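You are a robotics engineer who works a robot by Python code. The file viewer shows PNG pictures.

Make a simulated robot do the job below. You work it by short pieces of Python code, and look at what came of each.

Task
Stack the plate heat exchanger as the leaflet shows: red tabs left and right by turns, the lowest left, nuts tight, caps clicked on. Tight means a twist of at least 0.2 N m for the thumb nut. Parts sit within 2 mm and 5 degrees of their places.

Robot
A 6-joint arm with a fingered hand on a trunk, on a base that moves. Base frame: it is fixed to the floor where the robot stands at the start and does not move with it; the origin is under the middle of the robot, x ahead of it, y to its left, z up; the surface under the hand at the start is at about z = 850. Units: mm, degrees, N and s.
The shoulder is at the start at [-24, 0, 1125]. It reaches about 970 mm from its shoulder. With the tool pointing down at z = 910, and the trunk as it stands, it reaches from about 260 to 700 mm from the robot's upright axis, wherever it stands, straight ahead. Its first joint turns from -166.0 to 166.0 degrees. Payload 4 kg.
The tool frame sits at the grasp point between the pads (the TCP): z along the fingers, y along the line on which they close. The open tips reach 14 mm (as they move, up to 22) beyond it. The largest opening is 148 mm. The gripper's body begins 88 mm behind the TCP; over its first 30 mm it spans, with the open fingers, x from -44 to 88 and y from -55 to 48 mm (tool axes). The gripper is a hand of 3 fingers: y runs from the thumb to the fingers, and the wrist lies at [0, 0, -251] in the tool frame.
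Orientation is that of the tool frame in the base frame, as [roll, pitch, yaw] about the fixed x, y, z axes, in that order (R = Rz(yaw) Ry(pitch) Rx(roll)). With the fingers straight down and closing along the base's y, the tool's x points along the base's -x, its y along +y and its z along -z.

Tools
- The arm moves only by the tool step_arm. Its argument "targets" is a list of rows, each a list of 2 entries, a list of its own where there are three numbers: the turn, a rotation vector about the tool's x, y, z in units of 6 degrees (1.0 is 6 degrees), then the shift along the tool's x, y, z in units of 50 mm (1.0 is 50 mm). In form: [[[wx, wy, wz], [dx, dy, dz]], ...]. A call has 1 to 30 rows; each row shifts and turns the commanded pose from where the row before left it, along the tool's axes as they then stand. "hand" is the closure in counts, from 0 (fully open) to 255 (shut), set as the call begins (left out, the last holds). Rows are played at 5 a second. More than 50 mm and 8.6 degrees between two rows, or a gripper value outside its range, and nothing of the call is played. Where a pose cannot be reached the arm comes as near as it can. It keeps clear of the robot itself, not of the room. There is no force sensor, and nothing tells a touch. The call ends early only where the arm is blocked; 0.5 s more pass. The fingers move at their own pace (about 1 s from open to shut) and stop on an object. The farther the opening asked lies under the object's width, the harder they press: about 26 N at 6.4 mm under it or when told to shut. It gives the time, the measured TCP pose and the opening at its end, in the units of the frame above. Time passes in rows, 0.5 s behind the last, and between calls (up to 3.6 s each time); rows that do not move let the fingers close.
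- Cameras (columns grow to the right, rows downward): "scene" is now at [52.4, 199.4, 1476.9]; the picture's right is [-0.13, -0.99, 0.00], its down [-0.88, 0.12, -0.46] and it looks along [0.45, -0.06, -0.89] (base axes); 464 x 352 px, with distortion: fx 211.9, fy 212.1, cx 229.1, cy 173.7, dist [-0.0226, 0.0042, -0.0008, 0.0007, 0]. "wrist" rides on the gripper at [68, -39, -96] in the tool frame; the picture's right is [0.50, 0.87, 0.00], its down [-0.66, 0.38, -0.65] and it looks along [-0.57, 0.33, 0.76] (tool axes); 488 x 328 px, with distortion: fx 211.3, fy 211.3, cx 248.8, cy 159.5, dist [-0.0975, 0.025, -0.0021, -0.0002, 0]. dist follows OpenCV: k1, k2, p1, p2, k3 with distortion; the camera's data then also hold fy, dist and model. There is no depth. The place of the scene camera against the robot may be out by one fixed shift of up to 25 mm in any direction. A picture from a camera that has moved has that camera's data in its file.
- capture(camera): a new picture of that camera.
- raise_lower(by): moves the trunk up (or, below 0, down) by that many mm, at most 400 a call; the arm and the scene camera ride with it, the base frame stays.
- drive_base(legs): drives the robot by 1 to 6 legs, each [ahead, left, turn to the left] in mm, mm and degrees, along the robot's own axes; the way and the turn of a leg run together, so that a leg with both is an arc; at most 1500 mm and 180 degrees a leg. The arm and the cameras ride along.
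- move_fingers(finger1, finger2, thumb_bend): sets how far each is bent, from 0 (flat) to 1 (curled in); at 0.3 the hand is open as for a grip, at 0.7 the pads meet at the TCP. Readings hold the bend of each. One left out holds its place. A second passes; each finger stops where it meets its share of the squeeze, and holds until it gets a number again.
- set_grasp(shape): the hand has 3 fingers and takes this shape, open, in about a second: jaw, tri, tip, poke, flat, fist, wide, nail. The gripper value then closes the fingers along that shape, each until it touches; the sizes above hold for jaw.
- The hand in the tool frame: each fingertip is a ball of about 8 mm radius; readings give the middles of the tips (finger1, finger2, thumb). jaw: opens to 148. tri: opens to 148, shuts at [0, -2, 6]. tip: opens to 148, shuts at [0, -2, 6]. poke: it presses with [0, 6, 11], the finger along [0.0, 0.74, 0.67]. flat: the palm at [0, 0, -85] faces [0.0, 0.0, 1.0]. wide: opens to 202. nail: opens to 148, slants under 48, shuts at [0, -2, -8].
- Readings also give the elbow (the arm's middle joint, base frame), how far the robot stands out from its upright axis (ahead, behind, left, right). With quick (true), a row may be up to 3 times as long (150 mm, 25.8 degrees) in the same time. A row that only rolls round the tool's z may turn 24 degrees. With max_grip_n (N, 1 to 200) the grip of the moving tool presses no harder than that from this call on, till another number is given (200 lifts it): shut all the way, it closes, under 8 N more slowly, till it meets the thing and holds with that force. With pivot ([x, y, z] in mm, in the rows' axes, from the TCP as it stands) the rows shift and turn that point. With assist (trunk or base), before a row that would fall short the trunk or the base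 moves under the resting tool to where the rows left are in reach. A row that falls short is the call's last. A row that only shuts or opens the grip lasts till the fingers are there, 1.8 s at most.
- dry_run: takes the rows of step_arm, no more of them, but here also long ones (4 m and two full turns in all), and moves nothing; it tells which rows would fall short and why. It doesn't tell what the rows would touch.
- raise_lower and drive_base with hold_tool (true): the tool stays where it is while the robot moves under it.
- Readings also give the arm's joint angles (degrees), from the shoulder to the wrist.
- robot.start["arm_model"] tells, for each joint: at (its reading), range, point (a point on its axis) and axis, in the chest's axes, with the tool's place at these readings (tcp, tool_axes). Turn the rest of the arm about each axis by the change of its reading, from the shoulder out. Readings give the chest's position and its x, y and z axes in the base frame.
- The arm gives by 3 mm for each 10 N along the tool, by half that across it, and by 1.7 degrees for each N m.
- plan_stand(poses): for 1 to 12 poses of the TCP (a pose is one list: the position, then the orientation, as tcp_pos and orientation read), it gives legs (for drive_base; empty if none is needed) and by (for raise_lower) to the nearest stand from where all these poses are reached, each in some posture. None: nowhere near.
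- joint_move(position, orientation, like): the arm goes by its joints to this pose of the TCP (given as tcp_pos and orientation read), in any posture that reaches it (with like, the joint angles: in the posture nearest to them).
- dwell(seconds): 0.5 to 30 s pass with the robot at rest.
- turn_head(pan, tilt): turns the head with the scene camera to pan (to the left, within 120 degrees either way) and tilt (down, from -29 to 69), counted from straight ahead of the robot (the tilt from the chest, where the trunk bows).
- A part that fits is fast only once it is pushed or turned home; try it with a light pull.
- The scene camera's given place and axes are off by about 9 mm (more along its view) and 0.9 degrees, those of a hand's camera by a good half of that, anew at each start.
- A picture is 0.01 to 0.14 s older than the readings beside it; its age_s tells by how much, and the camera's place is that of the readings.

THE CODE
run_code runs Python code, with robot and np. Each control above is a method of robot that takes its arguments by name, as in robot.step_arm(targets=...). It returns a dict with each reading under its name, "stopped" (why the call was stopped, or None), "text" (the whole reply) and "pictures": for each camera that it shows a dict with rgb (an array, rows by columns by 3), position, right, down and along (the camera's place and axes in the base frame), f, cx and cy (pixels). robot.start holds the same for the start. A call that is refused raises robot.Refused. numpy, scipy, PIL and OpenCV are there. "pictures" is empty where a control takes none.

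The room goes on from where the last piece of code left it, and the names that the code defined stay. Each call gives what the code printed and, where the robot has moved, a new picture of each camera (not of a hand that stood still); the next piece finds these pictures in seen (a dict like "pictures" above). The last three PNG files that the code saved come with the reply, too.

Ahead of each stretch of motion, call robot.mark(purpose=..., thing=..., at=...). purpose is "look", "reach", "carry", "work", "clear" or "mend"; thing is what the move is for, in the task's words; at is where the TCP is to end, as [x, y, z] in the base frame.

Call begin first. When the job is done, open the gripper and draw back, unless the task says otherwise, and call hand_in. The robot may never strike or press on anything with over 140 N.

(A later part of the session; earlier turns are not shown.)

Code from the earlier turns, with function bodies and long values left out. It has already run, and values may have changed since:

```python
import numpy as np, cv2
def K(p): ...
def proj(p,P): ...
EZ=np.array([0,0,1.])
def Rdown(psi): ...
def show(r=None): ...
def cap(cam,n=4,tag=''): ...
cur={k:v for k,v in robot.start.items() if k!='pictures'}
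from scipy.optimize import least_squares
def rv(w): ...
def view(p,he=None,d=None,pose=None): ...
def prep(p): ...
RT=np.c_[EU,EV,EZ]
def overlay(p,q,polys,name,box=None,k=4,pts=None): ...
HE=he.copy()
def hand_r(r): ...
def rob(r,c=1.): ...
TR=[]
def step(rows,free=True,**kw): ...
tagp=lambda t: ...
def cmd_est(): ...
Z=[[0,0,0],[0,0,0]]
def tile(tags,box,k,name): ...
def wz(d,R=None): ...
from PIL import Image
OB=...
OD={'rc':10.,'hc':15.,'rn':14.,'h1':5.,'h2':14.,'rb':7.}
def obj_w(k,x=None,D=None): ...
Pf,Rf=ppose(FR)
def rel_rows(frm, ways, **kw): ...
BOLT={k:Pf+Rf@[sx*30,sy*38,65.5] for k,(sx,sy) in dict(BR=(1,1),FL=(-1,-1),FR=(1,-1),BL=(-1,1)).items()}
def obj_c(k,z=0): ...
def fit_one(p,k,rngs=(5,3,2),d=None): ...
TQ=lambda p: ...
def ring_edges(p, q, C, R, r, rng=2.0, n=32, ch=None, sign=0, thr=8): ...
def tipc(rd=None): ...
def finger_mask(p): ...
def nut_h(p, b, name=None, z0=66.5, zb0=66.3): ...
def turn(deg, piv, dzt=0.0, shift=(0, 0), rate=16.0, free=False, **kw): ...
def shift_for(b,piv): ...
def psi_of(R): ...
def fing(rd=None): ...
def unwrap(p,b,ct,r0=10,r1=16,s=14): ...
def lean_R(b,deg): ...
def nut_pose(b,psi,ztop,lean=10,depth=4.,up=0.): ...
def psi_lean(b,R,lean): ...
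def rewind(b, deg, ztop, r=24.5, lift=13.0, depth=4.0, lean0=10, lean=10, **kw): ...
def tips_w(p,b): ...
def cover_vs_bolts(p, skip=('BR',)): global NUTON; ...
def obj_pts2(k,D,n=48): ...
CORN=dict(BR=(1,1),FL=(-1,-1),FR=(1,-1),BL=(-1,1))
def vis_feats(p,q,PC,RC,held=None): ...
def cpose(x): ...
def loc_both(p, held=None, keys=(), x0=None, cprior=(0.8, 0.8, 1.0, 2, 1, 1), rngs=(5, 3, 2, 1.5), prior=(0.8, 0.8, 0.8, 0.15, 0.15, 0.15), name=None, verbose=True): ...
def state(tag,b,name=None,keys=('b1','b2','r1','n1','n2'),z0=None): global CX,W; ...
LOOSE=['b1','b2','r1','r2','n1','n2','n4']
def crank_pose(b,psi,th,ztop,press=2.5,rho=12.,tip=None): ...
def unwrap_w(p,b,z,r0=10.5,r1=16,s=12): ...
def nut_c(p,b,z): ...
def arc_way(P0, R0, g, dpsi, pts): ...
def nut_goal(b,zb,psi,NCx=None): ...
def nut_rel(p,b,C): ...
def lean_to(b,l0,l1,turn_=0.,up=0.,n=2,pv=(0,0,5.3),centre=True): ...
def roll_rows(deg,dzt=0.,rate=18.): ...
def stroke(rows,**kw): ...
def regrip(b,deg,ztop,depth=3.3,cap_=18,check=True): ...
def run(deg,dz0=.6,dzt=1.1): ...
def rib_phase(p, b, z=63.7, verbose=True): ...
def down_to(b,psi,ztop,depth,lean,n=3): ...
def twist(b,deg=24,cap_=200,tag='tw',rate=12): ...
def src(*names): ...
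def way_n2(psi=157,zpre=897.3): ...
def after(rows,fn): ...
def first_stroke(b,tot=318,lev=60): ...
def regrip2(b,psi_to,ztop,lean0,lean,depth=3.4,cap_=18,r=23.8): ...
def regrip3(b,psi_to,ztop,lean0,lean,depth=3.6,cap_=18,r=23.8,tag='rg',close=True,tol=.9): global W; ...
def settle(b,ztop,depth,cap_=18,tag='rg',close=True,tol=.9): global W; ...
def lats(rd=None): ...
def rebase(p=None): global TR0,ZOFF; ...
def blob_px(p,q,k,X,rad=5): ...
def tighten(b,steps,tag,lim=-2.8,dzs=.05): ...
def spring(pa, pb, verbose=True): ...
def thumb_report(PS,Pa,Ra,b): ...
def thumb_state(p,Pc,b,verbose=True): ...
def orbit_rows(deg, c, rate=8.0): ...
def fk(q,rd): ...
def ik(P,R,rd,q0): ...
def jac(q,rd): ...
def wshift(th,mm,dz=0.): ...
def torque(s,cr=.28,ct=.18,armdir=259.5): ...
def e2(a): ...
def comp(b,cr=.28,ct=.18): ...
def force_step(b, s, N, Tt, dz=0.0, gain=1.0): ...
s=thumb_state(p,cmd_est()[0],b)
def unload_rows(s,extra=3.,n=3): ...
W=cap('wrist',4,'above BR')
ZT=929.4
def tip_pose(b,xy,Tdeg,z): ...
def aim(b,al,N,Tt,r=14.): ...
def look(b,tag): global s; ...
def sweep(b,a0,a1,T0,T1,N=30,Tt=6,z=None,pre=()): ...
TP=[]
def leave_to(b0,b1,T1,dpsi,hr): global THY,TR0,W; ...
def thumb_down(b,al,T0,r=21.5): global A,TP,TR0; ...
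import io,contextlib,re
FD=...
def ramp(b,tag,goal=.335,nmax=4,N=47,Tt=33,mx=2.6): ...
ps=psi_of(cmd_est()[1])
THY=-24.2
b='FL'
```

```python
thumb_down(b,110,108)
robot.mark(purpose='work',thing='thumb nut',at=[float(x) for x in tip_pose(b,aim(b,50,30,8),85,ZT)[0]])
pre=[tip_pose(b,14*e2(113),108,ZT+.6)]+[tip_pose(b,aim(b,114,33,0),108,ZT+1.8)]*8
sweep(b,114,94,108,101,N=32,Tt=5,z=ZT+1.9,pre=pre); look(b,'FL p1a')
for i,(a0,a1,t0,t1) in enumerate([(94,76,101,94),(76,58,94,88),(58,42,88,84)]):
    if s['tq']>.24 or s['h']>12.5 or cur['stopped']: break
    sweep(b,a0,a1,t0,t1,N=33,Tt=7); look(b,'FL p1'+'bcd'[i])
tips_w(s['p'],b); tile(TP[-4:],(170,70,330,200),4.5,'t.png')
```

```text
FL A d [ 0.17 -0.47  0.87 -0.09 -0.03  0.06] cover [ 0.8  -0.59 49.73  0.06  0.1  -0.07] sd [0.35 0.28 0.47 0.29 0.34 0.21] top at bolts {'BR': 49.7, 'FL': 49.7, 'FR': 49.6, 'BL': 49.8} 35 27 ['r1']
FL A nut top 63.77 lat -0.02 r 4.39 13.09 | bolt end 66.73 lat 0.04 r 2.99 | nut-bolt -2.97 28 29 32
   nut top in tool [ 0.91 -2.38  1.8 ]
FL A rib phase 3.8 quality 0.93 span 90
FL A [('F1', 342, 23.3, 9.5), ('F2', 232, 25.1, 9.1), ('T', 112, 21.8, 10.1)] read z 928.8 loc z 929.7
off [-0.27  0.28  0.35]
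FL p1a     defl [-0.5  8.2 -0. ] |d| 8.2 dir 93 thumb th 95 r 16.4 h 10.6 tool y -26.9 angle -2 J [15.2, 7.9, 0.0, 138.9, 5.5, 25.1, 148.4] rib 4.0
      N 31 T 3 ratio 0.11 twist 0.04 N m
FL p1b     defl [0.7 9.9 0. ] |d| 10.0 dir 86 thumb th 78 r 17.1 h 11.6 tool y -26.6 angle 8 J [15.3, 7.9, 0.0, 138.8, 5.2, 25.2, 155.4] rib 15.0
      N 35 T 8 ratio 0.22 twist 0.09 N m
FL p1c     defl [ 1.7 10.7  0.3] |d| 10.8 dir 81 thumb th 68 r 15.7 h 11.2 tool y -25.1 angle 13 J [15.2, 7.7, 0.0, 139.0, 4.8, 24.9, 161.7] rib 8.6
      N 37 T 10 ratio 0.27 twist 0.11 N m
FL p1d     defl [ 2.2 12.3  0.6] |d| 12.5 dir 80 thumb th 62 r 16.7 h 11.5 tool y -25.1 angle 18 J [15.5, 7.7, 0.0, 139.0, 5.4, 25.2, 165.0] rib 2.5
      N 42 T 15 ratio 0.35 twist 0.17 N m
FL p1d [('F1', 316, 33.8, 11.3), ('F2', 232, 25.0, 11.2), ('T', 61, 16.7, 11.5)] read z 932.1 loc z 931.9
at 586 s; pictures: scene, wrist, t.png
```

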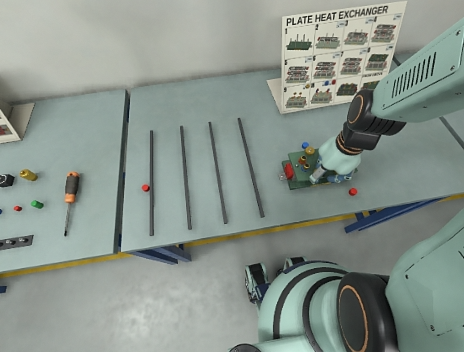

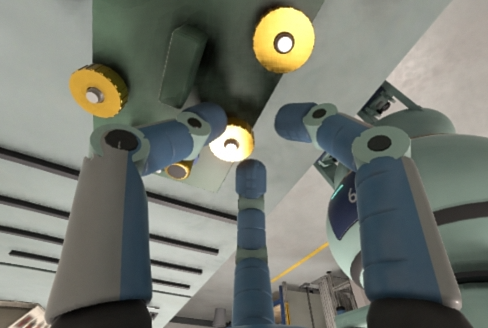

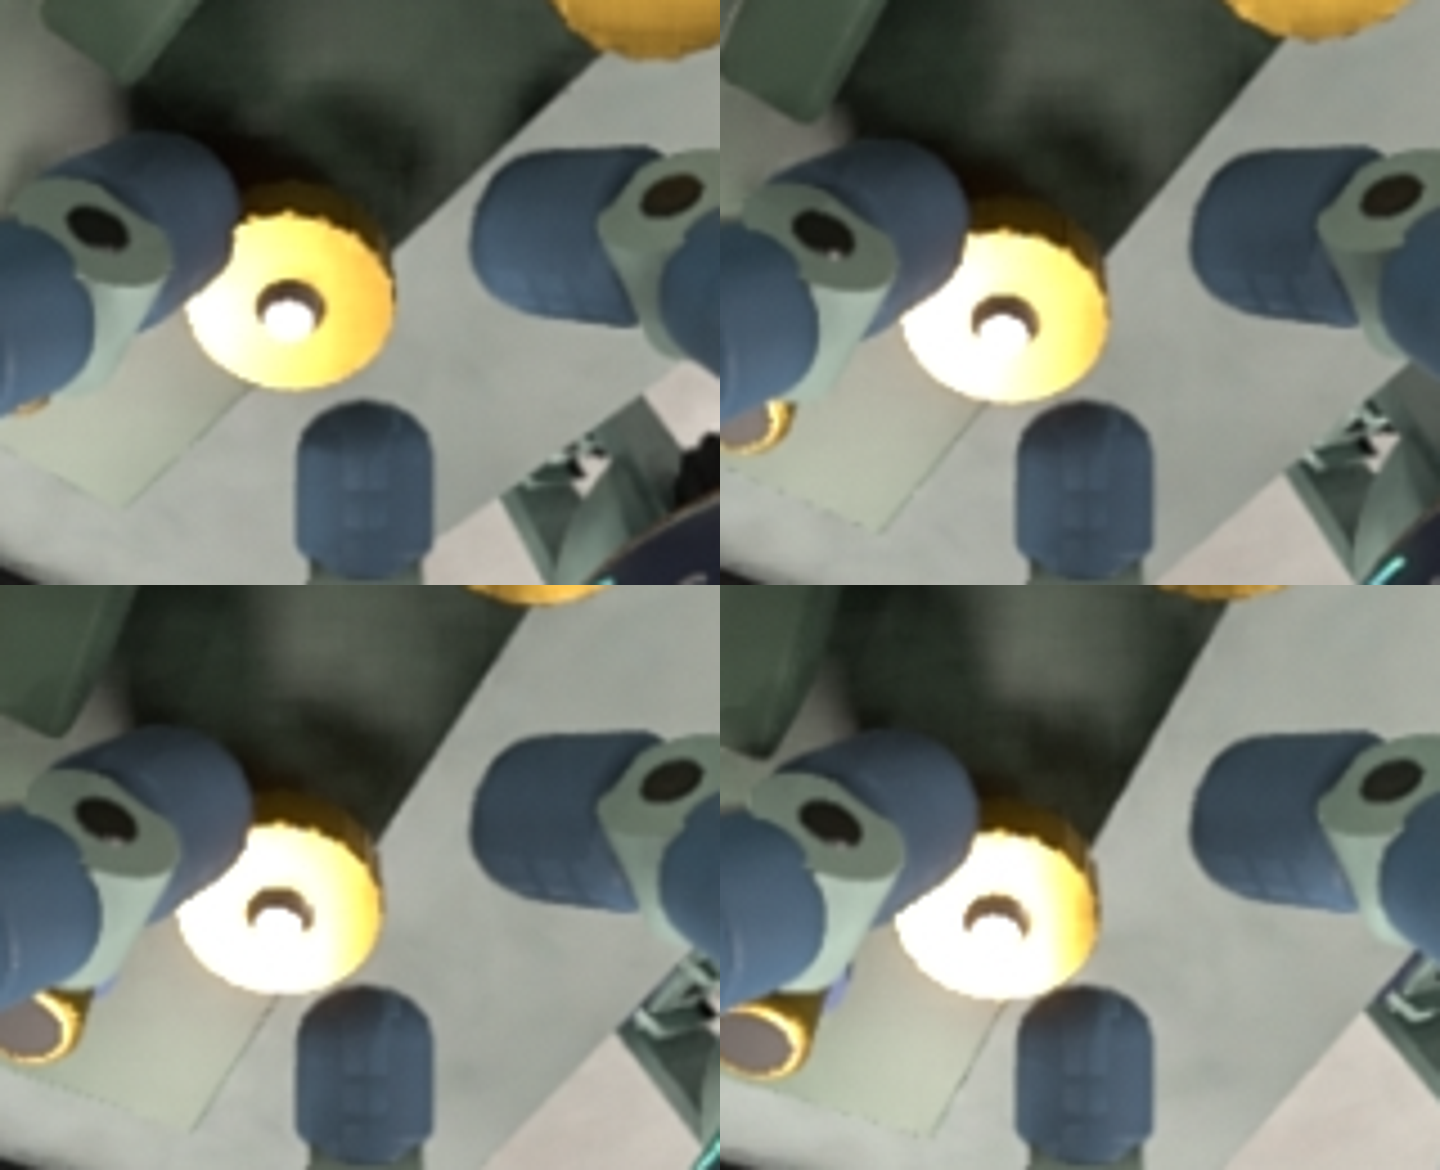

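```python
for i in range(6):
    tq=s['tq']; Tt=min(30,max(22,tq/.0115+8)); N=max(46,Tt/.6)
    d=force_step(b,s,N,Tt,float(np.clip(9.9-s['h'],-1.,.5))*.7); n=np.linalg.norm(d*50)
    if n>2.6: d=d*2.6/n
    step([[[0,0,0],[float(x) for x in d/2]]]*2,free=False); look(b,'FL r%d'%i)
    if cur['stopped'] or s['r']<10.5 or s['r']>20 or s['h']>12.8 or s['tq']>.32 or s['th']<42 or s['th']>180: break
tips_w(s['p'],b); tile(TP[-4:],(170,70,330,200),4.5,'t.png')
```

```text
FL r0      defl [ 2.5 12.9  0.9] |d| 13.2 dir 79 thumb th 56 r 16.4 h 11.2 tool y -25.1 angle 23 J [15.7, 7.6, 0.0, 139.1, 5.4, 25.0, 164.9] rib 17.0
      N 43 T 19 ratio 0.44 twist 0.21 N m
FL r1      defl [ 3.4 13.2  1.4] |d| 13.7 dir 76 thumb th 49 r 16.2 h 11.0 tool y -25.1 angle 27 J [16.0, 7.5, 0.0, 139.4, 5.6, 24.7, 164.6] rib 16.2
      N 44 T 22 ratio 0.49 twist 0.24 N m
FL r2      defl [ 4.6 14.3  2. ] |d| 15.0 dir 72 thumb th 42 r 17.5 h 11.8 tool y -26.0 angle 30 J [16.3, 7.4, 0.0, 139.7, 5.7, 24.5, 164.3] rib 12.0
      N 48 T 24 ratio 0.51 twist 0.29 N m
FL r3      defl [ 3.6 13.7  2.5] |d| 14.2 dir 75 thumb th 42 r 15.5 h 11.6 tool y -26.5 angle 33 J [16.3, 7.2, 0.0, 140.0, 5.7, 24.3, 164.3] rib 0.8
      N 43 T 27 ratio 0.62 twist 0.29 N m
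FL r4      defl [ 4.9 14.7  3.5] |d| 15.5 dir 71 thumb th 38 r 16.3 h 10.3 tool y -27.2 angle 33 J [16.4, 7.0, 0.0, 140.4, 5.9, 24.0, 164.1] rib 14.8
      N 48 T 28 ratio 0.58 twist 0.31 N m
FL r4 [('F1', 313, 41.7, 10.6), ('F2', 247, 28.6, 10.5), ('T', 38, 16.3, 10.3)] read z 931.7 loc z 931.3
at 590 s; pictures: scene, wrist, t.png
```

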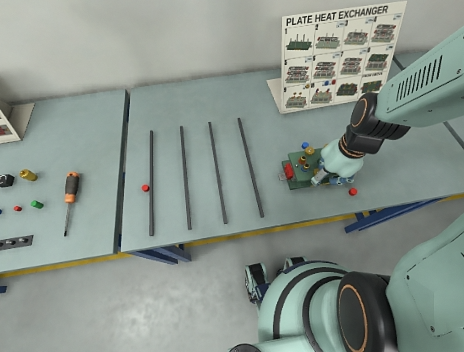

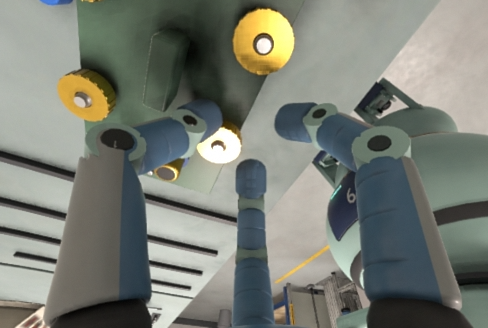

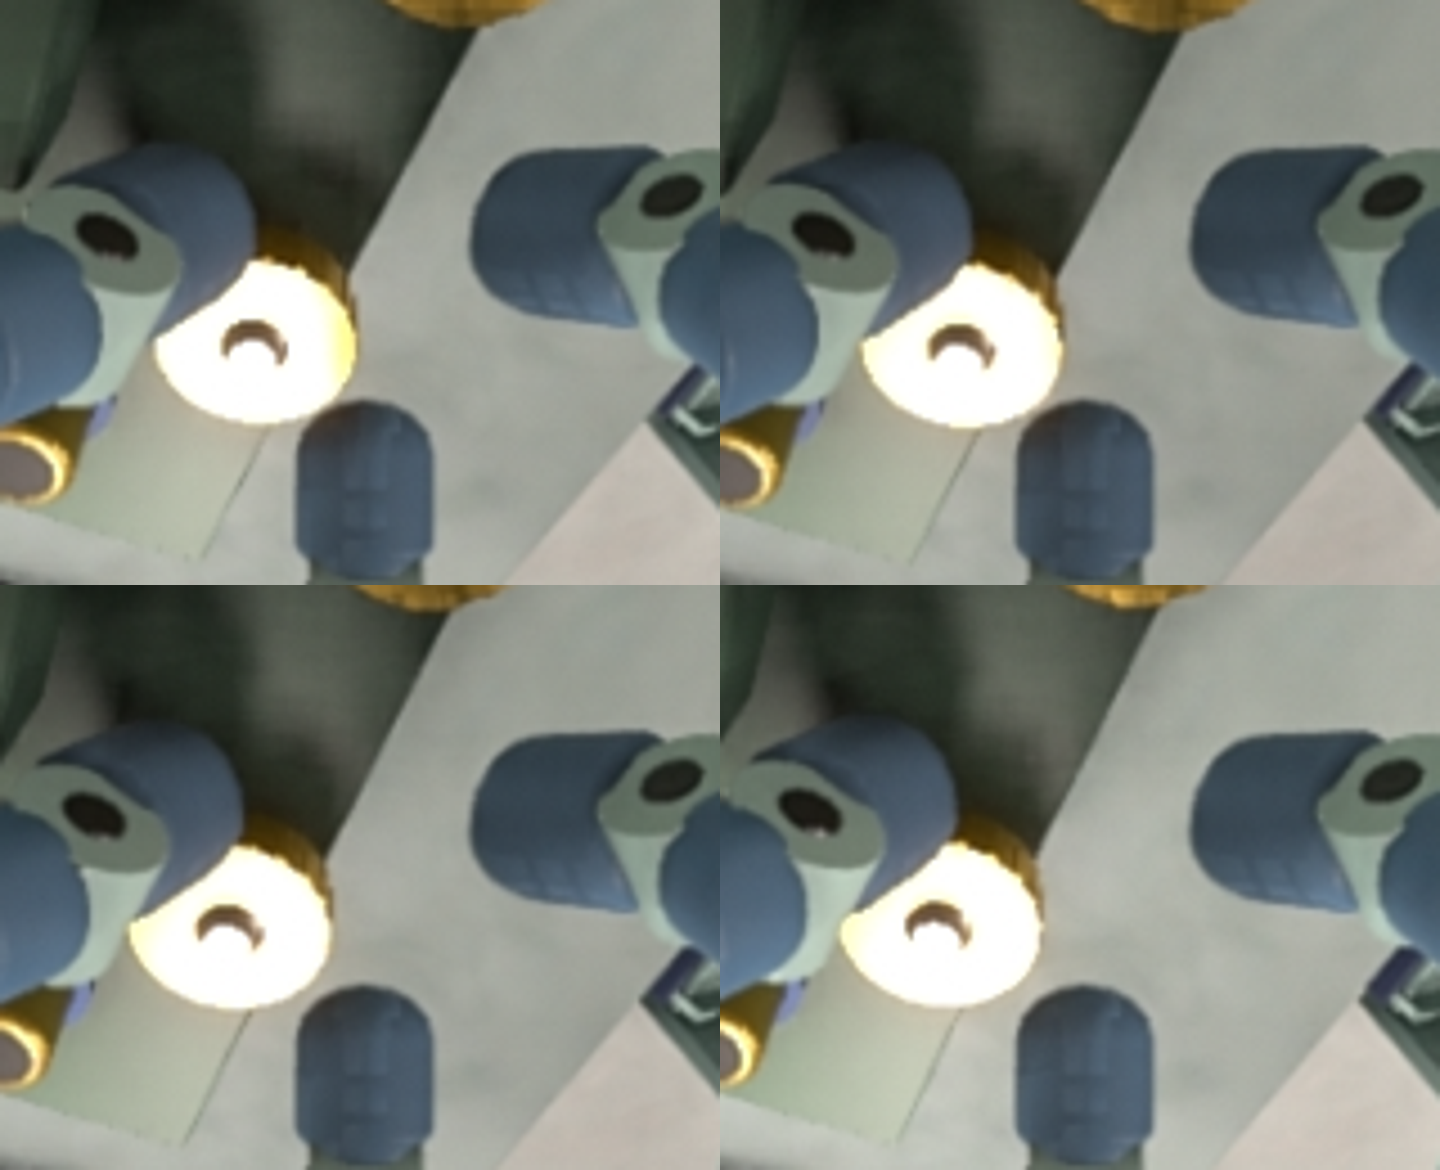

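```python
step(unload_rows(s,4.),free=False)
THY=-25.6; P0,R0=cmd_est(); g=tip_pose(b,21.8*e2(110),107,ZT)
ways=[(P0+RT@np.r_[2*e2(s['th']),0]+[0,0,2],R0),(np.r_[P0[:2],938]+RT@np.r_[2*e2(s['th']),0],R0)]+arc_way(P0,R0,g,23,[(.3,941,.34),(.75,941,.68),(1,938,1),(1,932,1),(1,ZT,1)])
step(rel_rows((P0,R0),ways),free=False,hand=hand_r(26.4)); fing()
A=cap('wrist',4,b+' A2'); loc_both(A,held=(np.array([0,-3,2.2]),15,9),keys=['b1','b2','r1']); nut_h(A,b,z0=66.); rib_phase(A,b,z=63.2); tips_w(A,b); print('off',(RT.T@(A['loc'][0]-cmd_est()[0])).round(2))
TR.clear(); TR0=A['loc']; TP=[b+' A2']
pre=[tip_pose(b,14*e2(113),107,ZT+.2)]+[tip_pose(b,aim(b,114,38,0,15),107,ZT+.9)]*9
sweep(b,114,84,107,103,N=38,Tt=9,z=ZT+.9,pre=pre); look(b,'FL p2a')
tips_w(s['p'],b); tile(TP[-4:],(170,70,330,200),4.5,'t.png')
```

```text
r [24.8 25.  26.3] lat [0.7 0.1 0.7] centre [-0.11 -0.94  5.57 25.38] lead deg [ 3. -2.  2.]
FL A2 d [-1.19 -0.8  -0.15 -0.06  0.01  0.05] cover [ 0.61 -0.58 49.67 -0.01  0.21  0.01] sd [0.44 0.38 0.53 0.42 0.42 0.25] top at bolts {'BR': 49.6, 'FL': 49.8, 'FR': 49.6, 'BL': 49.8} 31 24 ['r1']
FL A2 nut top 64.01 lat 0.11 r 4.37 13.10 | bolt end 66.84 lat 0.15 r 2.98 | nut-bolt -2.82 30 35 32
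   nut top in tool [ 0.62 -2.66  2.43]
FL A2 rib phase 7.2 quality 0.83 span 90
FL A2 [('F1', 339, 25.9, 10.8), ('F2', 231, 26.9, 11.0), ('T', 106, 23.5, 11.2)] read z 930.4 loc z 930.6
off [0.25 1.19 1.22]
FL p2a     defl [-3.4  8.8  0.1] |d| 9.5 dir 111 thumb th 99 r 16.8 h 9.9 tool y -30.0 angle 12 J [15.5, 7.9, 0.0, 139.2, 5.5, 25.0, 145.9] rib 7.7
      N 37 T 17 ratio 0.45 twist 0.19 N m
FL p2a [('F1', 323, 34.2, 10.5), ('F2', 244, 33.0, 10.5), ('T', 99, 16.8, 9.9)] read z 929.9 loc z 930.4
at 596 s; pictures: scene, wrist, t.png
```

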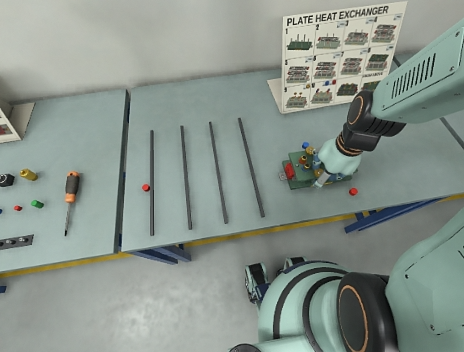

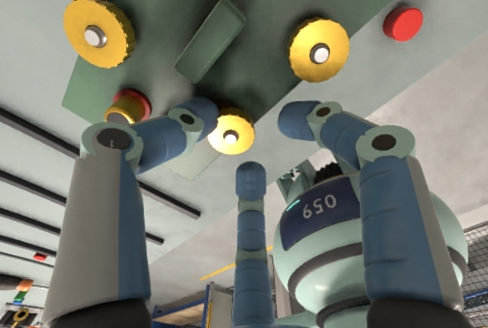

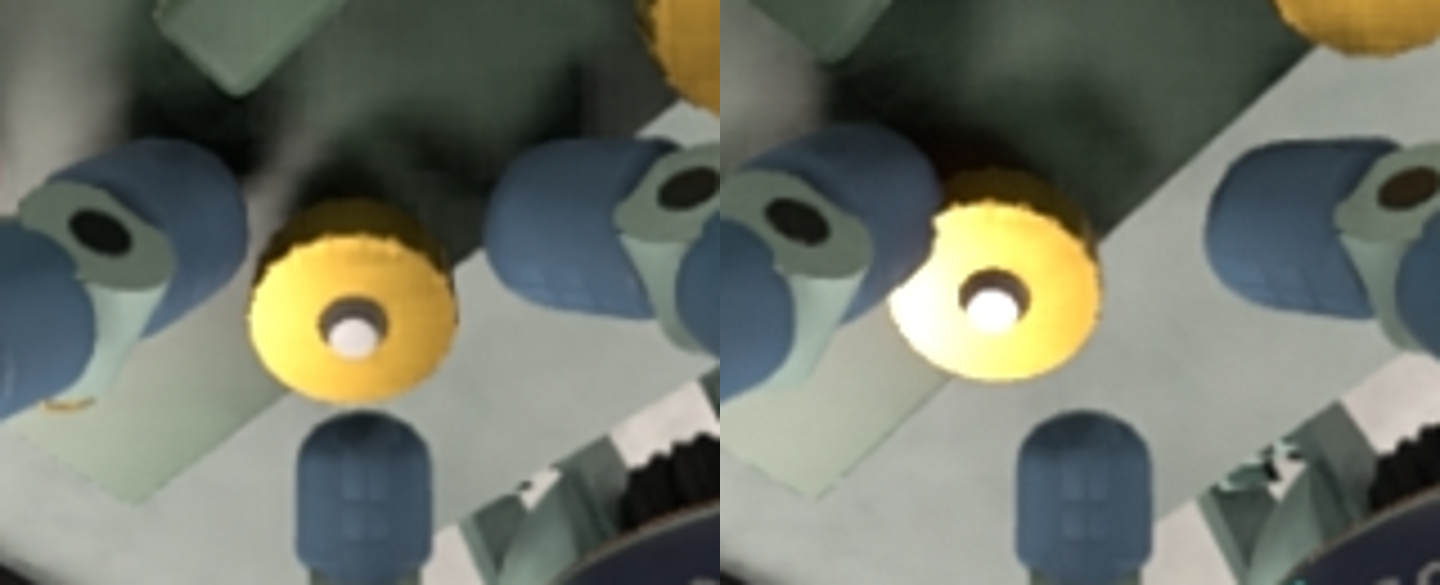

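```python
ramp(b,'FL s',goal=.31,nmax=4,N=51,Tt=30,mx=2.0); tips_w(s['p'],b)
tile(TP[-4:],(170,70,330,200),4.5,'t.png')
```

```text
FL s0      defl [-4. 11. -0.] |d| 11.7 dir 110 thumb th 97 r 17.4 h 9.8 tool y -30.0 angle 13 J [15.7, 7.9, 0.0, 139.2, 5.7, 24.9, 145.6] rib 7.0
      N 45 T 22 ratio 0.48 twist 0.25 N m
FL s1      defl [-3.8 11.1 -0.2] |d| 11.8 dir 109 thumb th 93 r 16.4 h 9.1 tool y -30.3 angle 16 J [16.1, 7.8, 0.0, 139.3, 6.0, 24.8, 144.9] rib 6.1
      N 44 T 23 ratio 0.53 twist 0.26 N m
FL s2      defl [-3.9 12.  -0. ] |d| 12.6 dir 108 thumb th 90 r 16.2 h 9.6 tool y -30.9 angle 18 J [16.4, 7.7, 0.0, 139.4, 6.0, 24.8, 144.6] rib 6.2
      N 45 T 27 ratio 0.59 twist 0.30 N m
FL s3      defl [-3.6 12.5  0. ] |d| 13.0 dir 106 thumb th 84 r 16.5 h 9.9 tool y -31.7 angle 23 J [16.6, 7.5, 0.0, 139.6, 6.1, 24.8, 144.4] rib 6.1
      N 44 T 30 ratio 0.68 twist 0.34 N m
FL s3 [('F1', 324, 38.9, 10.8), ('F2', 252, 33.3, 10.7), ('T', 83, 16.5, 9.9)] read z 931.2 loc z 930.6
at 598 s; pictures: scene, wrist, t.png
```

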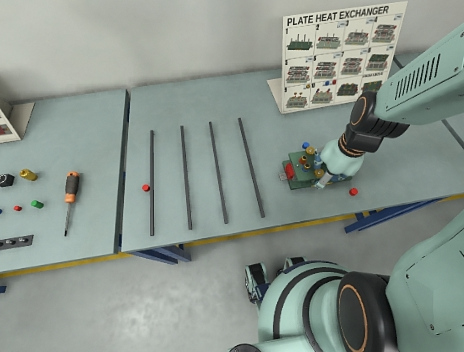

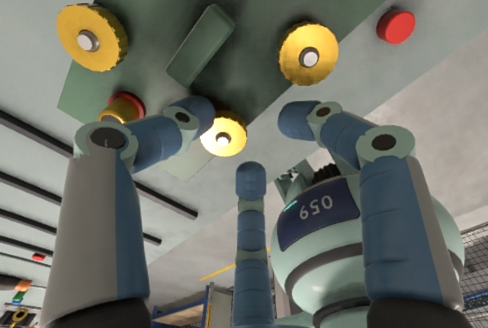

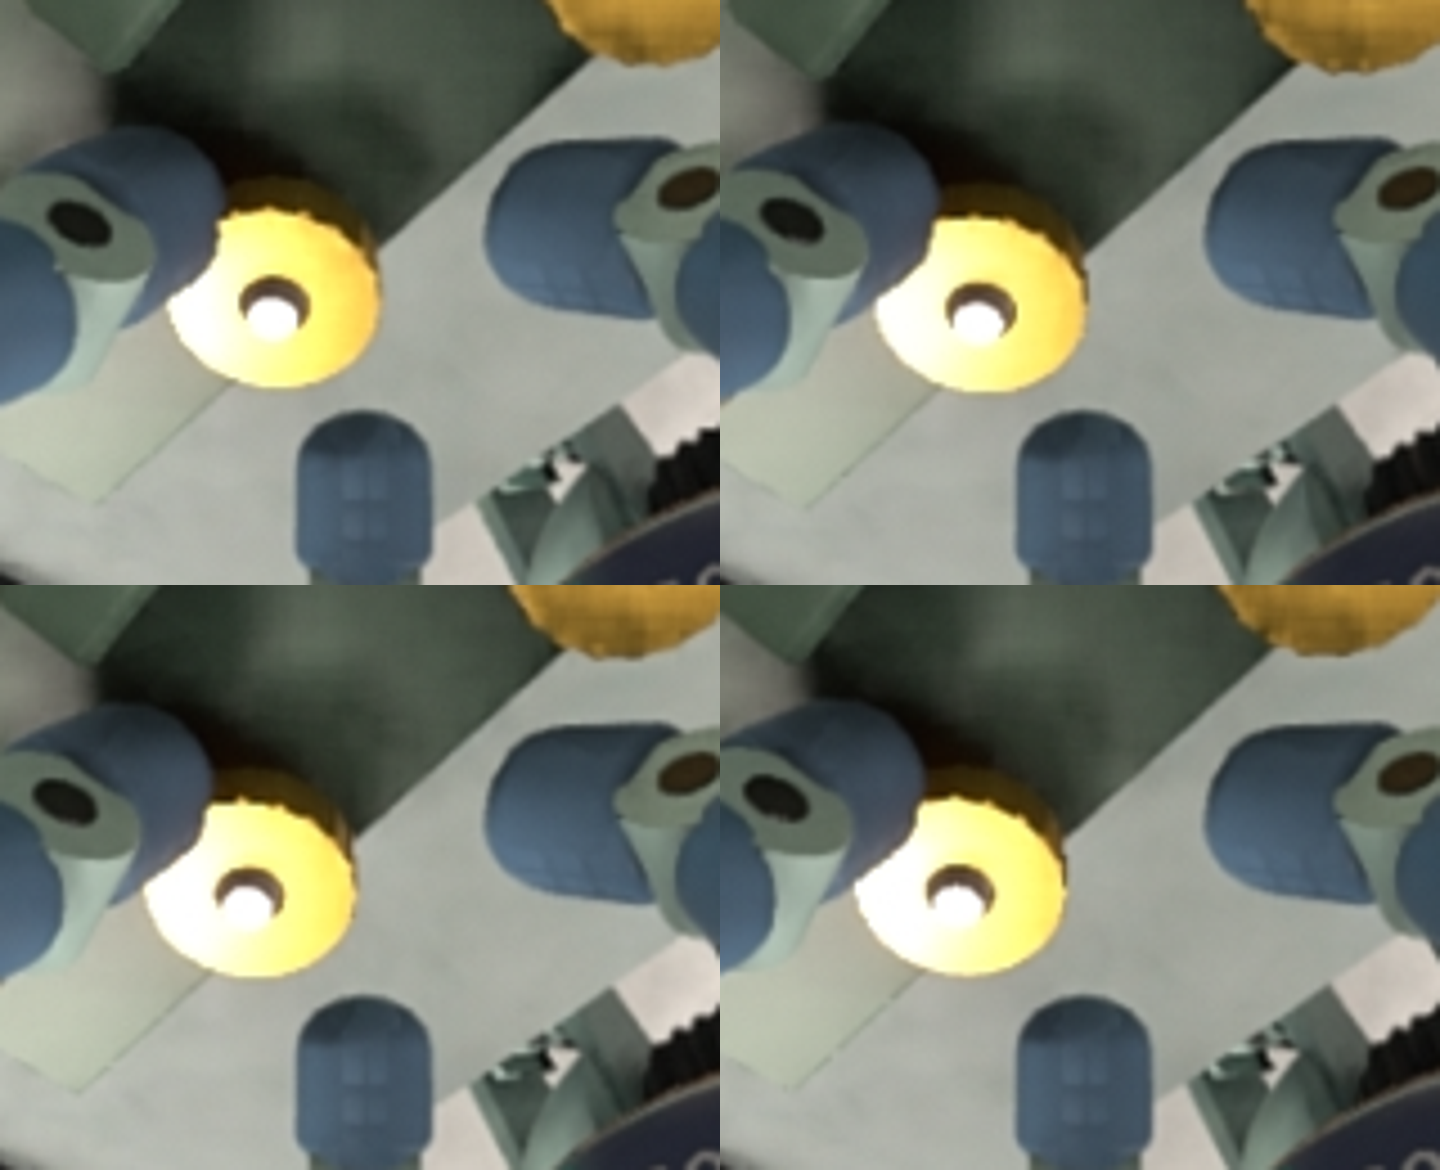

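```python
robot.mark(purpose='clear',thing='thumb nut',at=[float(x) for x in cmd_est()[0]+RT@np.r_[s['d'][:2],0]])
step(unload_rows(s,4.),free=False)
P0,R0=cmd_est(); P1=P0+RT@np.r_[3*e2(s['th']),0]; ps=psi_of(R0); gn=obj_c('r1'); g=(np.r_[gn[:2],896.5],Rdown(52)); dps=(52-ps)%360; print(ps,dps)
pre=[(P0+(P1-P0)*.6+[0,0,2],R0),(P1+[0,0,11],R0),(P1+[0,0,23],R0)]
n=22; f=np.arange(1,n+1)/n; fm=np.clip(f*n/(n-1),0,1); fm=fm*fm*(3-2*fm); zz=np.interp(f*n,[0,1,3,n-4,n-1,n],[952,960,966,962,948,936])
ways=pre+arc_way(P1,R0,g,dps,list(zip(fm,zz,f)))+[(np.r_[gn[:2],z],g[1]) for z in (916,902,896.5)]
rows=rel_rows((P0,R0),ways); d=robot.dry_run(targets=rows+[wz(-30,g[1])])['text']; print(len(rows),max(np.linalg.norm(r[0])*6 for r in rows),d[:150])
if d.startswith('every'):
    robot.mark(purpose='reach',thing='red cap',at=[float(x) for x in np.r_[gn[:2],866.3]])
    step(rows,free=False,hand=hand_r(23.5)); show(); fing()
    W=cap('wrist',4,'pre r1'); x,X=fit_one(W,'r1')
    overlay(W,view(W,HE),[obj_w('r1',x)],'o.png',k=3,pts=X)
```

```text
-130.0 182.0
28 8.27272727272731 every row is in reach
fingertips at the last pose, as now bent (base frame): [[407.0, -83.0, 859.0], [442.0, -110.0, 859.0], [407.0, -119.0, 863.0]]
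t 605.2 stopped None tcp [417.1, -105.5, 894.8] uvz [ 242.2 -186.2  894.8] ori [180.0, 0.1, 142.0] w 28.5 jaw bend [0.62, 0.62, 0.62] 
 tips [[19.6, 11.1, 6.4], [-18.3, 10.8, 6.0], [0.3, -21.8, 5.0]] 
 q [35.9, 16.5, 0.0, 136.9, 12.5, 20.8, -62.9] base [100.5, -98.8, 36.7] chest [57.8, -129.6, 1129.6]
  r [22.5 21.2 21.8] lat [-0.2 -0.2  0.3] centre [ 0.74  0.06  5.8  21.86] lead deg [ 0.  1. -1.]
r1 [ 242.56 -186.81] was [ 242.9  -186.92] n 36 bias 0.18
at 605 s; pictures: scene, wrist, o.png
```

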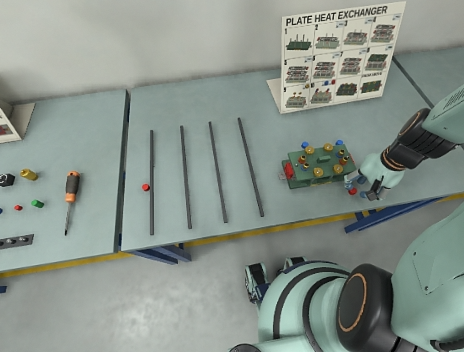

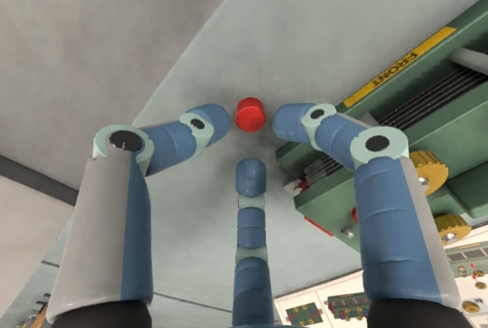

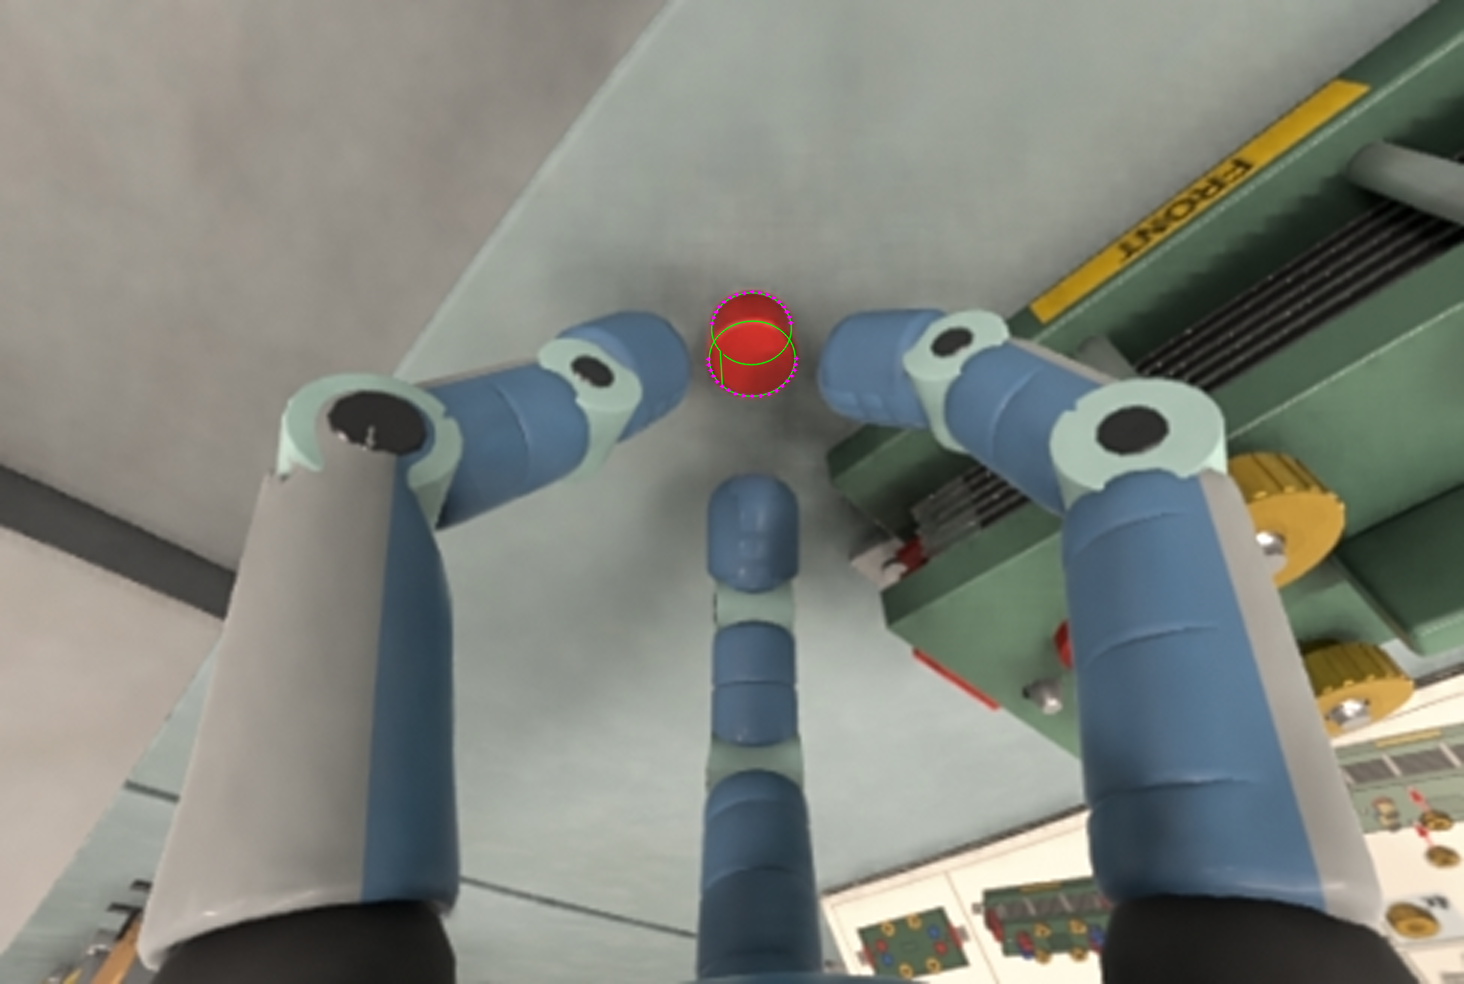

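```python
OB['r1']=list(x); gn=obj_c('r1'); Pm,Rm=W['tcp']; print(Pm,OD); Rg=Rdown(52); TR.clear(); TR0=(Pm,Rm)
step(rel_rows((Pm,Rm),[(np.r_[gn[:2],z],Rg) for z in (883,871,866.5)])); show()
step([Z,Z],free=False,hand=255,max_grip_n=12); fing()
W=cap('wrist',4,'grip r1'); view(W); print(W['tcp'][0])
Image.fromarray(W['rgb']).crop((205,100,295,190)).resize((900,900),Image.BICUBIC).save('o.png'); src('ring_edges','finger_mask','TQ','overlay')
```

```text
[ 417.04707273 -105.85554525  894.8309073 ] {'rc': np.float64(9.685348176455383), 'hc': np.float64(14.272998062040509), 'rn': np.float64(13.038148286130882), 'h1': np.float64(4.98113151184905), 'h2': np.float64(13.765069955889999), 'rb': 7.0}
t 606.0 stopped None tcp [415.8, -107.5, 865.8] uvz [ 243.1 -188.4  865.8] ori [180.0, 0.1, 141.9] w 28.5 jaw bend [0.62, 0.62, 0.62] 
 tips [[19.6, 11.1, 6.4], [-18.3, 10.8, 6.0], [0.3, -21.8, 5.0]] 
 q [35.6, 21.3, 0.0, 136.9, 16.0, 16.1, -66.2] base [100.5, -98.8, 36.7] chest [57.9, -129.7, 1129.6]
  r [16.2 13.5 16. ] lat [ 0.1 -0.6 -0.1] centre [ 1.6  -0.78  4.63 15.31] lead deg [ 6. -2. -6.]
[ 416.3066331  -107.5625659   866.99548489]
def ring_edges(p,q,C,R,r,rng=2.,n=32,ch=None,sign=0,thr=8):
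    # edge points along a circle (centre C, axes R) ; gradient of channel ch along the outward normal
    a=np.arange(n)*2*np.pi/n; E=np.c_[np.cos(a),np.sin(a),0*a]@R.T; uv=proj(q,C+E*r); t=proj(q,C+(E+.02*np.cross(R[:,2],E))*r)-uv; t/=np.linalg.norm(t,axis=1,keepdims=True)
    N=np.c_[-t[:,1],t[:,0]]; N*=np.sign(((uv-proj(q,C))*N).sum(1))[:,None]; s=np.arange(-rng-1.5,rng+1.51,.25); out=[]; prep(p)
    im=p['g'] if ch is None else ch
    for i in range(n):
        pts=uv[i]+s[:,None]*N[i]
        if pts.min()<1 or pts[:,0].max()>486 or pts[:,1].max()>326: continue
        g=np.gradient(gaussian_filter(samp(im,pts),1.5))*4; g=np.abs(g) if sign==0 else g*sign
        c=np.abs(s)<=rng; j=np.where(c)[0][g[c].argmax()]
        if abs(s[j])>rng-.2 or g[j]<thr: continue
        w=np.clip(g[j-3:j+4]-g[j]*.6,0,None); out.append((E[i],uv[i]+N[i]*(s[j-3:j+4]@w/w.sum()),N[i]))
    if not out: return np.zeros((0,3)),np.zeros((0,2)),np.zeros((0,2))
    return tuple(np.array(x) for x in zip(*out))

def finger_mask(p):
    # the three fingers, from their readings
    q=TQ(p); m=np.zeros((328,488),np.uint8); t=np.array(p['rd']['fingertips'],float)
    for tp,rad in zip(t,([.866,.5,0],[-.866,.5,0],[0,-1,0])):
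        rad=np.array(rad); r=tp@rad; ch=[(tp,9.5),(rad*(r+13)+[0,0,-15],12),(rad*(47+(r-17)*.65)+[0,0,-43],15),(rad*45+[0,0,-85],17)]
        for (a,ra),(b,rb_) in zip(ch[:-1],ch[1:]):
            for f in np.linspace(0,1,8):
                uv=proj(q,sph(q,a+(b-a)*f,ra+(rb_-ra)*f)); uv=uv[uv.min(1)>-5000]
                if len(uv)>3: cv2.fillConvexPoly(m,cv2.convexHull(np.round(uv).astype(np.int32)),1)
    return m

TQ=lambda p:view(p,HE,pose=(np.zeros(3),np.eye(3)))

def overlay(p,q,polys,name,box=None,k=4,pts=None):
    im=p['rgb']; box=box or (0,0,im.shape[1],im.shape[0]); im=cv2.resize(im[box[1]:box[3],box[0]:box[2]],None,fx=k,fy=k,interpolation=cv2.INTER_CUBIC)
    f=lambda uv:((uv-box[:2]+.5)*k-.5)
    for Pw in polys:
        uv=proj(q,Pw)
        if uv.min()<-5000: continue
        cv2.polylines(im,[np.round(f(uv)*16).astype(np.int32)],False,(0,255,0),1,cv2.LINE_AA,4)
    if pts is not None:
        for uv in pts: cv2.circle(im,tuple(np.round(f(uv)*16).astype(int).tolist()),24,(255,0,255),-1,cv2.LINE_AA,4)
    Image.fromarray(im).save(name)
at 607 s; pictures: scene, wrist, o.png
```

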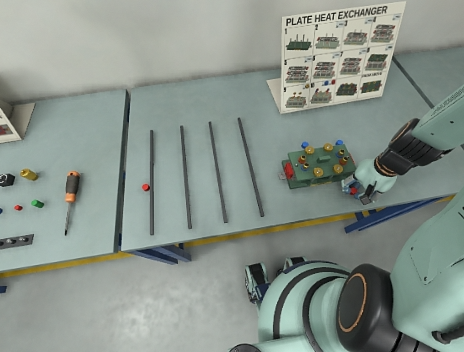

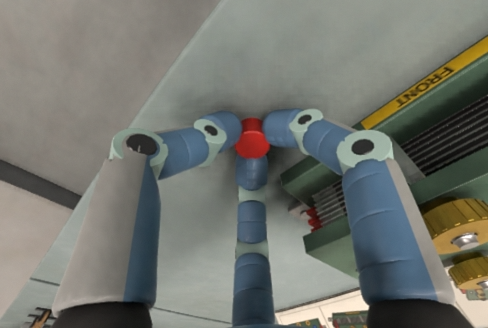

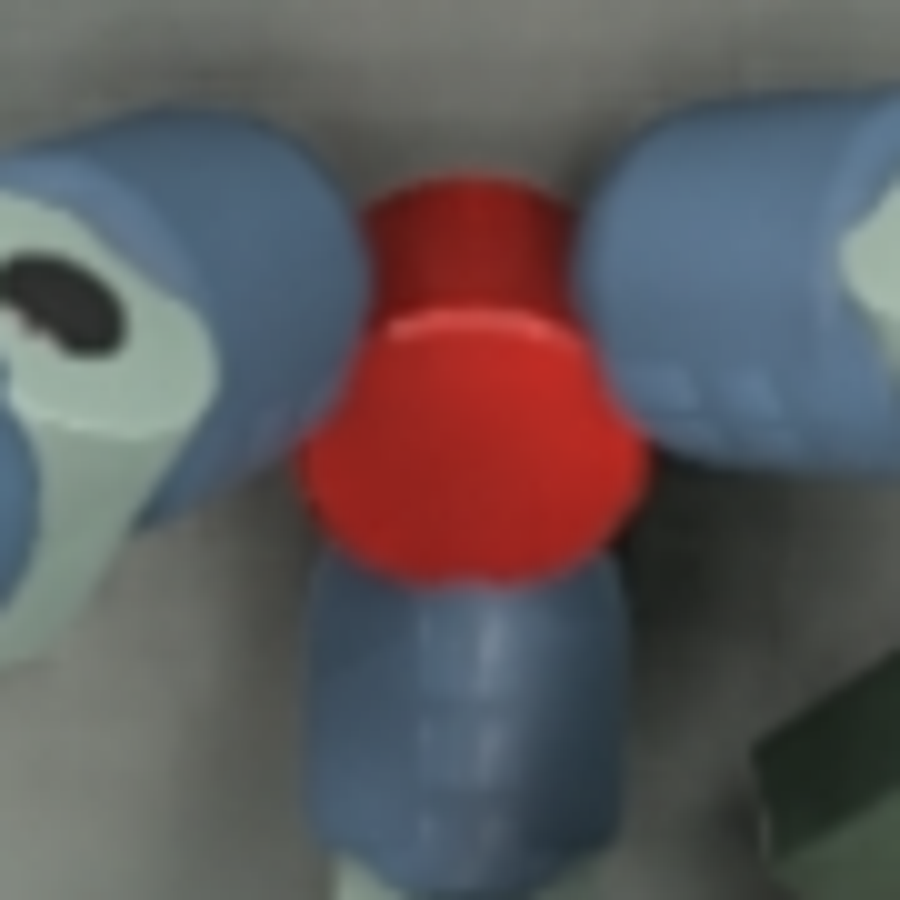

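```python
RC_,HC_=9.7,14.2
def cap_pts(x):
    R=rv(np.array([x[3],x[4],0.])); return np.array(x[:3]),R
def cap_fit(p,k,x0,sd=(3,3,.6,4,4),name=None,verbose=True,q=None):
    # top centre and tilt of a cap, in the tool's frame (z down)
    q=TQ(p) if q is None else q; f=p['rgbf']; ch=(f[...,0]-np.maximum(f[...,1],f[...,2])) if k[0]=='r' else (f[...,2]-(f[...,0]+f[...,1])/2); x=np.array(x0,float); prep(p)
    for g_ in (4,2.5,1.5):
        C,R=cap_pts(x); c=R.T@(q['position']-C); az=np.degrees(np.arctan2(c[1],c[0])); fa=np.degrees(np.arctan2(*(np.array(p['rd']['fingertips'])-C)[:,1::-1].T)); fr=np.hypot(*(np.array(p['rd']['fingertips'])-C)[:,:2].T)
        def sel(E,U,N,lo,hi,clear):
            a=np.degrees(np.arctan2(*(E@R)[:,1::-1].T)); d=np.abs((a-az+180)%360-180); ok=(d>=lo)&(d<=hi)
            for f_,r_ in zip(fa,fr):
                if r_<19: ok&=np.abs((a-f_+180)%360-180)>clear
            return (E@R)[ok],U[ok],N[ok]
        A_=sel(*ring_edges(p,q,C,R,RC_,g_,n=72,ch=ch,sign=-1,thr=10),85,180,26)
        B_=sel(*ring_edges(p,q,C+R[:,2]*HC_,R,RC_,g_,n=72,ch=ch,sign=-1,thr=8),0,32,26)
        D_=sel(*ring_edges(p,q,C,R,RC_,min(g_,2.5),n=72,ch=f.max(-1),sign=-1,thr=5),0,30,26)
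        def r_(y):
            C,R=cap_pts(y); e=lambda S,z:((proj(q,C+(S[0]*RC_+[0,0,z])@R.T)-S[1])*S[2]).sum(1) if len(S[0]) else np.zeros(0)
            return np.r_[rob(e(A_,0)/.3),rob(e(B_,HC_)/.3),rob(e(D_,.25)/.6),(y-x0)/np.array(sd)]
        x=least_squares(r_,x).x
    C,R=cap_pts(x); bot=C+R[:,2]*HC_
    if verbose: print(p['tag'],'cap top in tool',x.round(2),'bottom',bot.round(2),len(A_[0]),len(B_[0]),len(D_[0]))
    if name:
        c=np.round(proj(q,C)).astype(int); a=np.linspace(0,2*np.pi,40); cc=np.c_[np.cos(a),np.sin(a),0*a]*RC_@R.T
        overlay(p,q,[C+cc,bot+cc],name,box=(c[0]-45,c[1]-50,c[0]+45,c[1]+35),k=10,pts=np.r_[A_[1],B_[1],D_[1]])
    return x
XC=cap_fit(W,'r1',[.8,0,1.8,0,0],name='o.png')
```

```text
grip r1 cap top in tool [ 1.61 -0.78 -0.64 -0.24 -0.87] bottom [ 1.39 -0.72 13.56] 25 12 12
at 607 s; pictures: o.png
```

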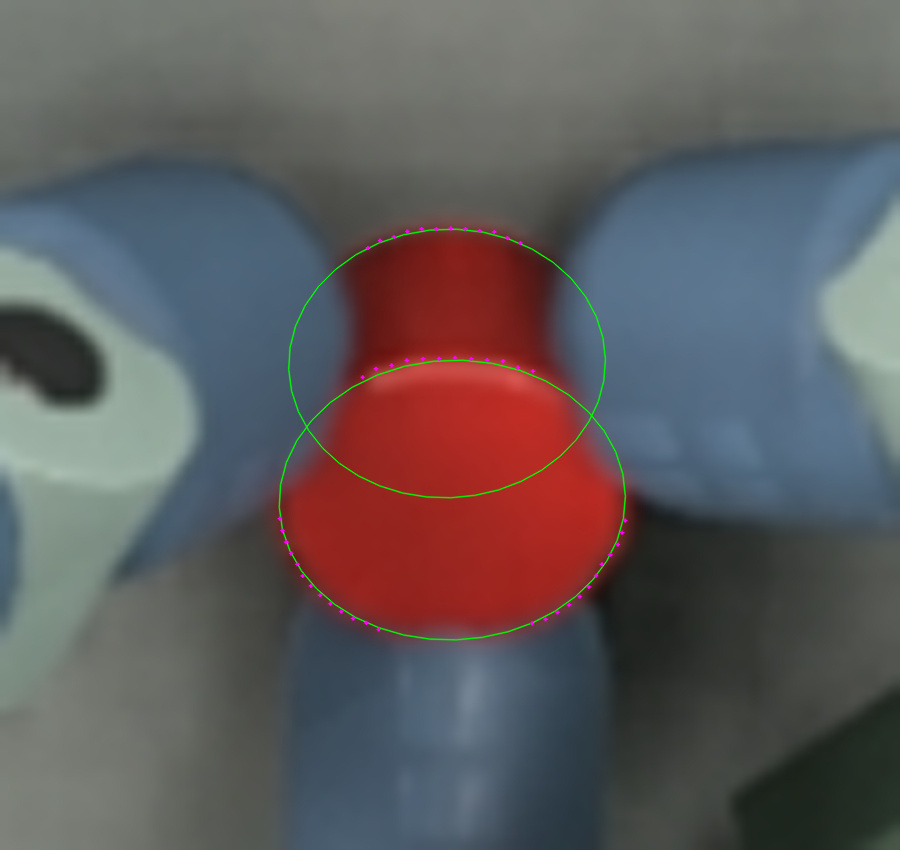

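```python
CX=np.array([.6,-.7,49.7,0,0,0.]); PCV,RCV=cpose(CX)
def port_top(k,cx=None):
    PC,RC=cpose(CX if cx is None else cx); sx,sy=CORN[k]; return PC+RC@[sx*60,sy*13,20]
def cap_goal(k,zb,Tdeg,xc,cx=None):
    C,R_=cap_pts(xc); bot=C+R_[:,2]*HC_; R=Rdown(Tdeg-233); return port_top(k,cx)+[0,0,zb]-R@bot,R
def cap_rel(p,k,xc):
    C,R_=cap_pts(xc); P,R=p['loc']; x=P+R@(C+R_[:,2]*HC_)-port_top(k,p['cov']); ax=RT.T@(R@R_[:,2])
    print('cap rim from port mouth (u,v,z)',(RT.T@x).round(2),'tilt',np.degrees(ax[:2]).round(1),'top over cover %.1f'%((P+R@C)[2]-Pf[2]-p['cov'][2])); return x
def over_port(k,key,tag):
    global W,XC
    W=cap('wrist',4,tag); XC=cap_fit(W,key,np.r_[XC[:2],XC[2],0,0],sd=(3,3,.25,5,5),name='t.png')
    loc_both(W,held=(XC[:3],RC_+.5,HC_),keys=[q for q in LOOSE if q!='r2'],name='o.png',cprior=(.4,.4,.4,.4,.3,.2)); return cap_rel(W,k,XC)
LOOSE.remove('r1'); XC=cap_fit(W,'r1',[1,-.5,0.,0,0],sd=(3,3,.2,4,4))
k='FR'; Tk=270; g=cap_goal(k,3,Tk,XC); Pm,Rm=W['tcp']; TR.clear(); TR0=(Pm,Rm)
pts=[(0,873,0),(0,890,0),(0,915,.05),(.04,938,.15),(.2,953,.35),(.45,959,.6),(.72,960,.85),(.92,958,1),(1,954,1),(1,g[0][2],1)]
rows=rel_rows((Pm,Rm),arc_way(Pm,Rm,g,-15,pts)); d=robot.dry_run(targets=rows)['text']; print(d[:60])
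if d.startswith('every'):
    robot.mark(purpose='carry',thing='red cap',at=[float(x) for x in cap_goal(k,-12,Tk,XC)[0]])
    step(rows); show(); fing(); over_port(k,'r1','r1 over FR')
```

```text
grip r1 cap top in tool [ 1.43 -0.69 -0.34 -0.5  -0.61] bottom [ 1.28 -0.57 13.86] 25 12 12
every row is in reach
fingertips at the last pose, as now be
t 609.8 stopped None tcp [462.8, -38.2, 950.4] uvz [ 216.  -109.2  950.4] ori [-179.8, -0.5, 127.1] w 16.7 jaw bend [0.66, 0.67, 0.65] 
 tips [[14.0, 8.2, 4.4], [-11.4, 7.3, 5.0], [-0.1, -16.0, 4.5]] 
 q [26.5, 13.1, 0.0, 125.5, 6.3, 35.1, -32.2] base [100.5, -98.8, 36.7] chest [57.8, -129.7, 1129.6]
  r [16.2 13.5 16. ] lat [ 0.1 -0.6 -0.1] centre [ 1.6  -0.78  4.63 15.31] lead deg [ 6. -2. -6.]
r1 over FR cap top in tool [ 1.62 -0.74 -0.83 -0.29 -0.02] bottom [ 1.62 -0.67 13.37] 24 12 12
r1 over FR d [ 0.14 -0.2   0.21 -0.   -0.01 -0.06] cover [ 0.5  -0.59 49.69  0.    0.08  0.02] sd [0.33 0.27 0.33 0.36 0.25 0.18] top at bolts {'BR': 49.6, 'FL': 49.7, 'FR': 49.6, 'BL': 49.7} 14 19 ['b1', 'b2']
cap rim from port mouth (u,v,z) [-0.89 -0.26  3.75] tilt [-0.4  0.1] top over cover 37.9
at 610 s; pictures: scene, wrist, t.png, o.png
```

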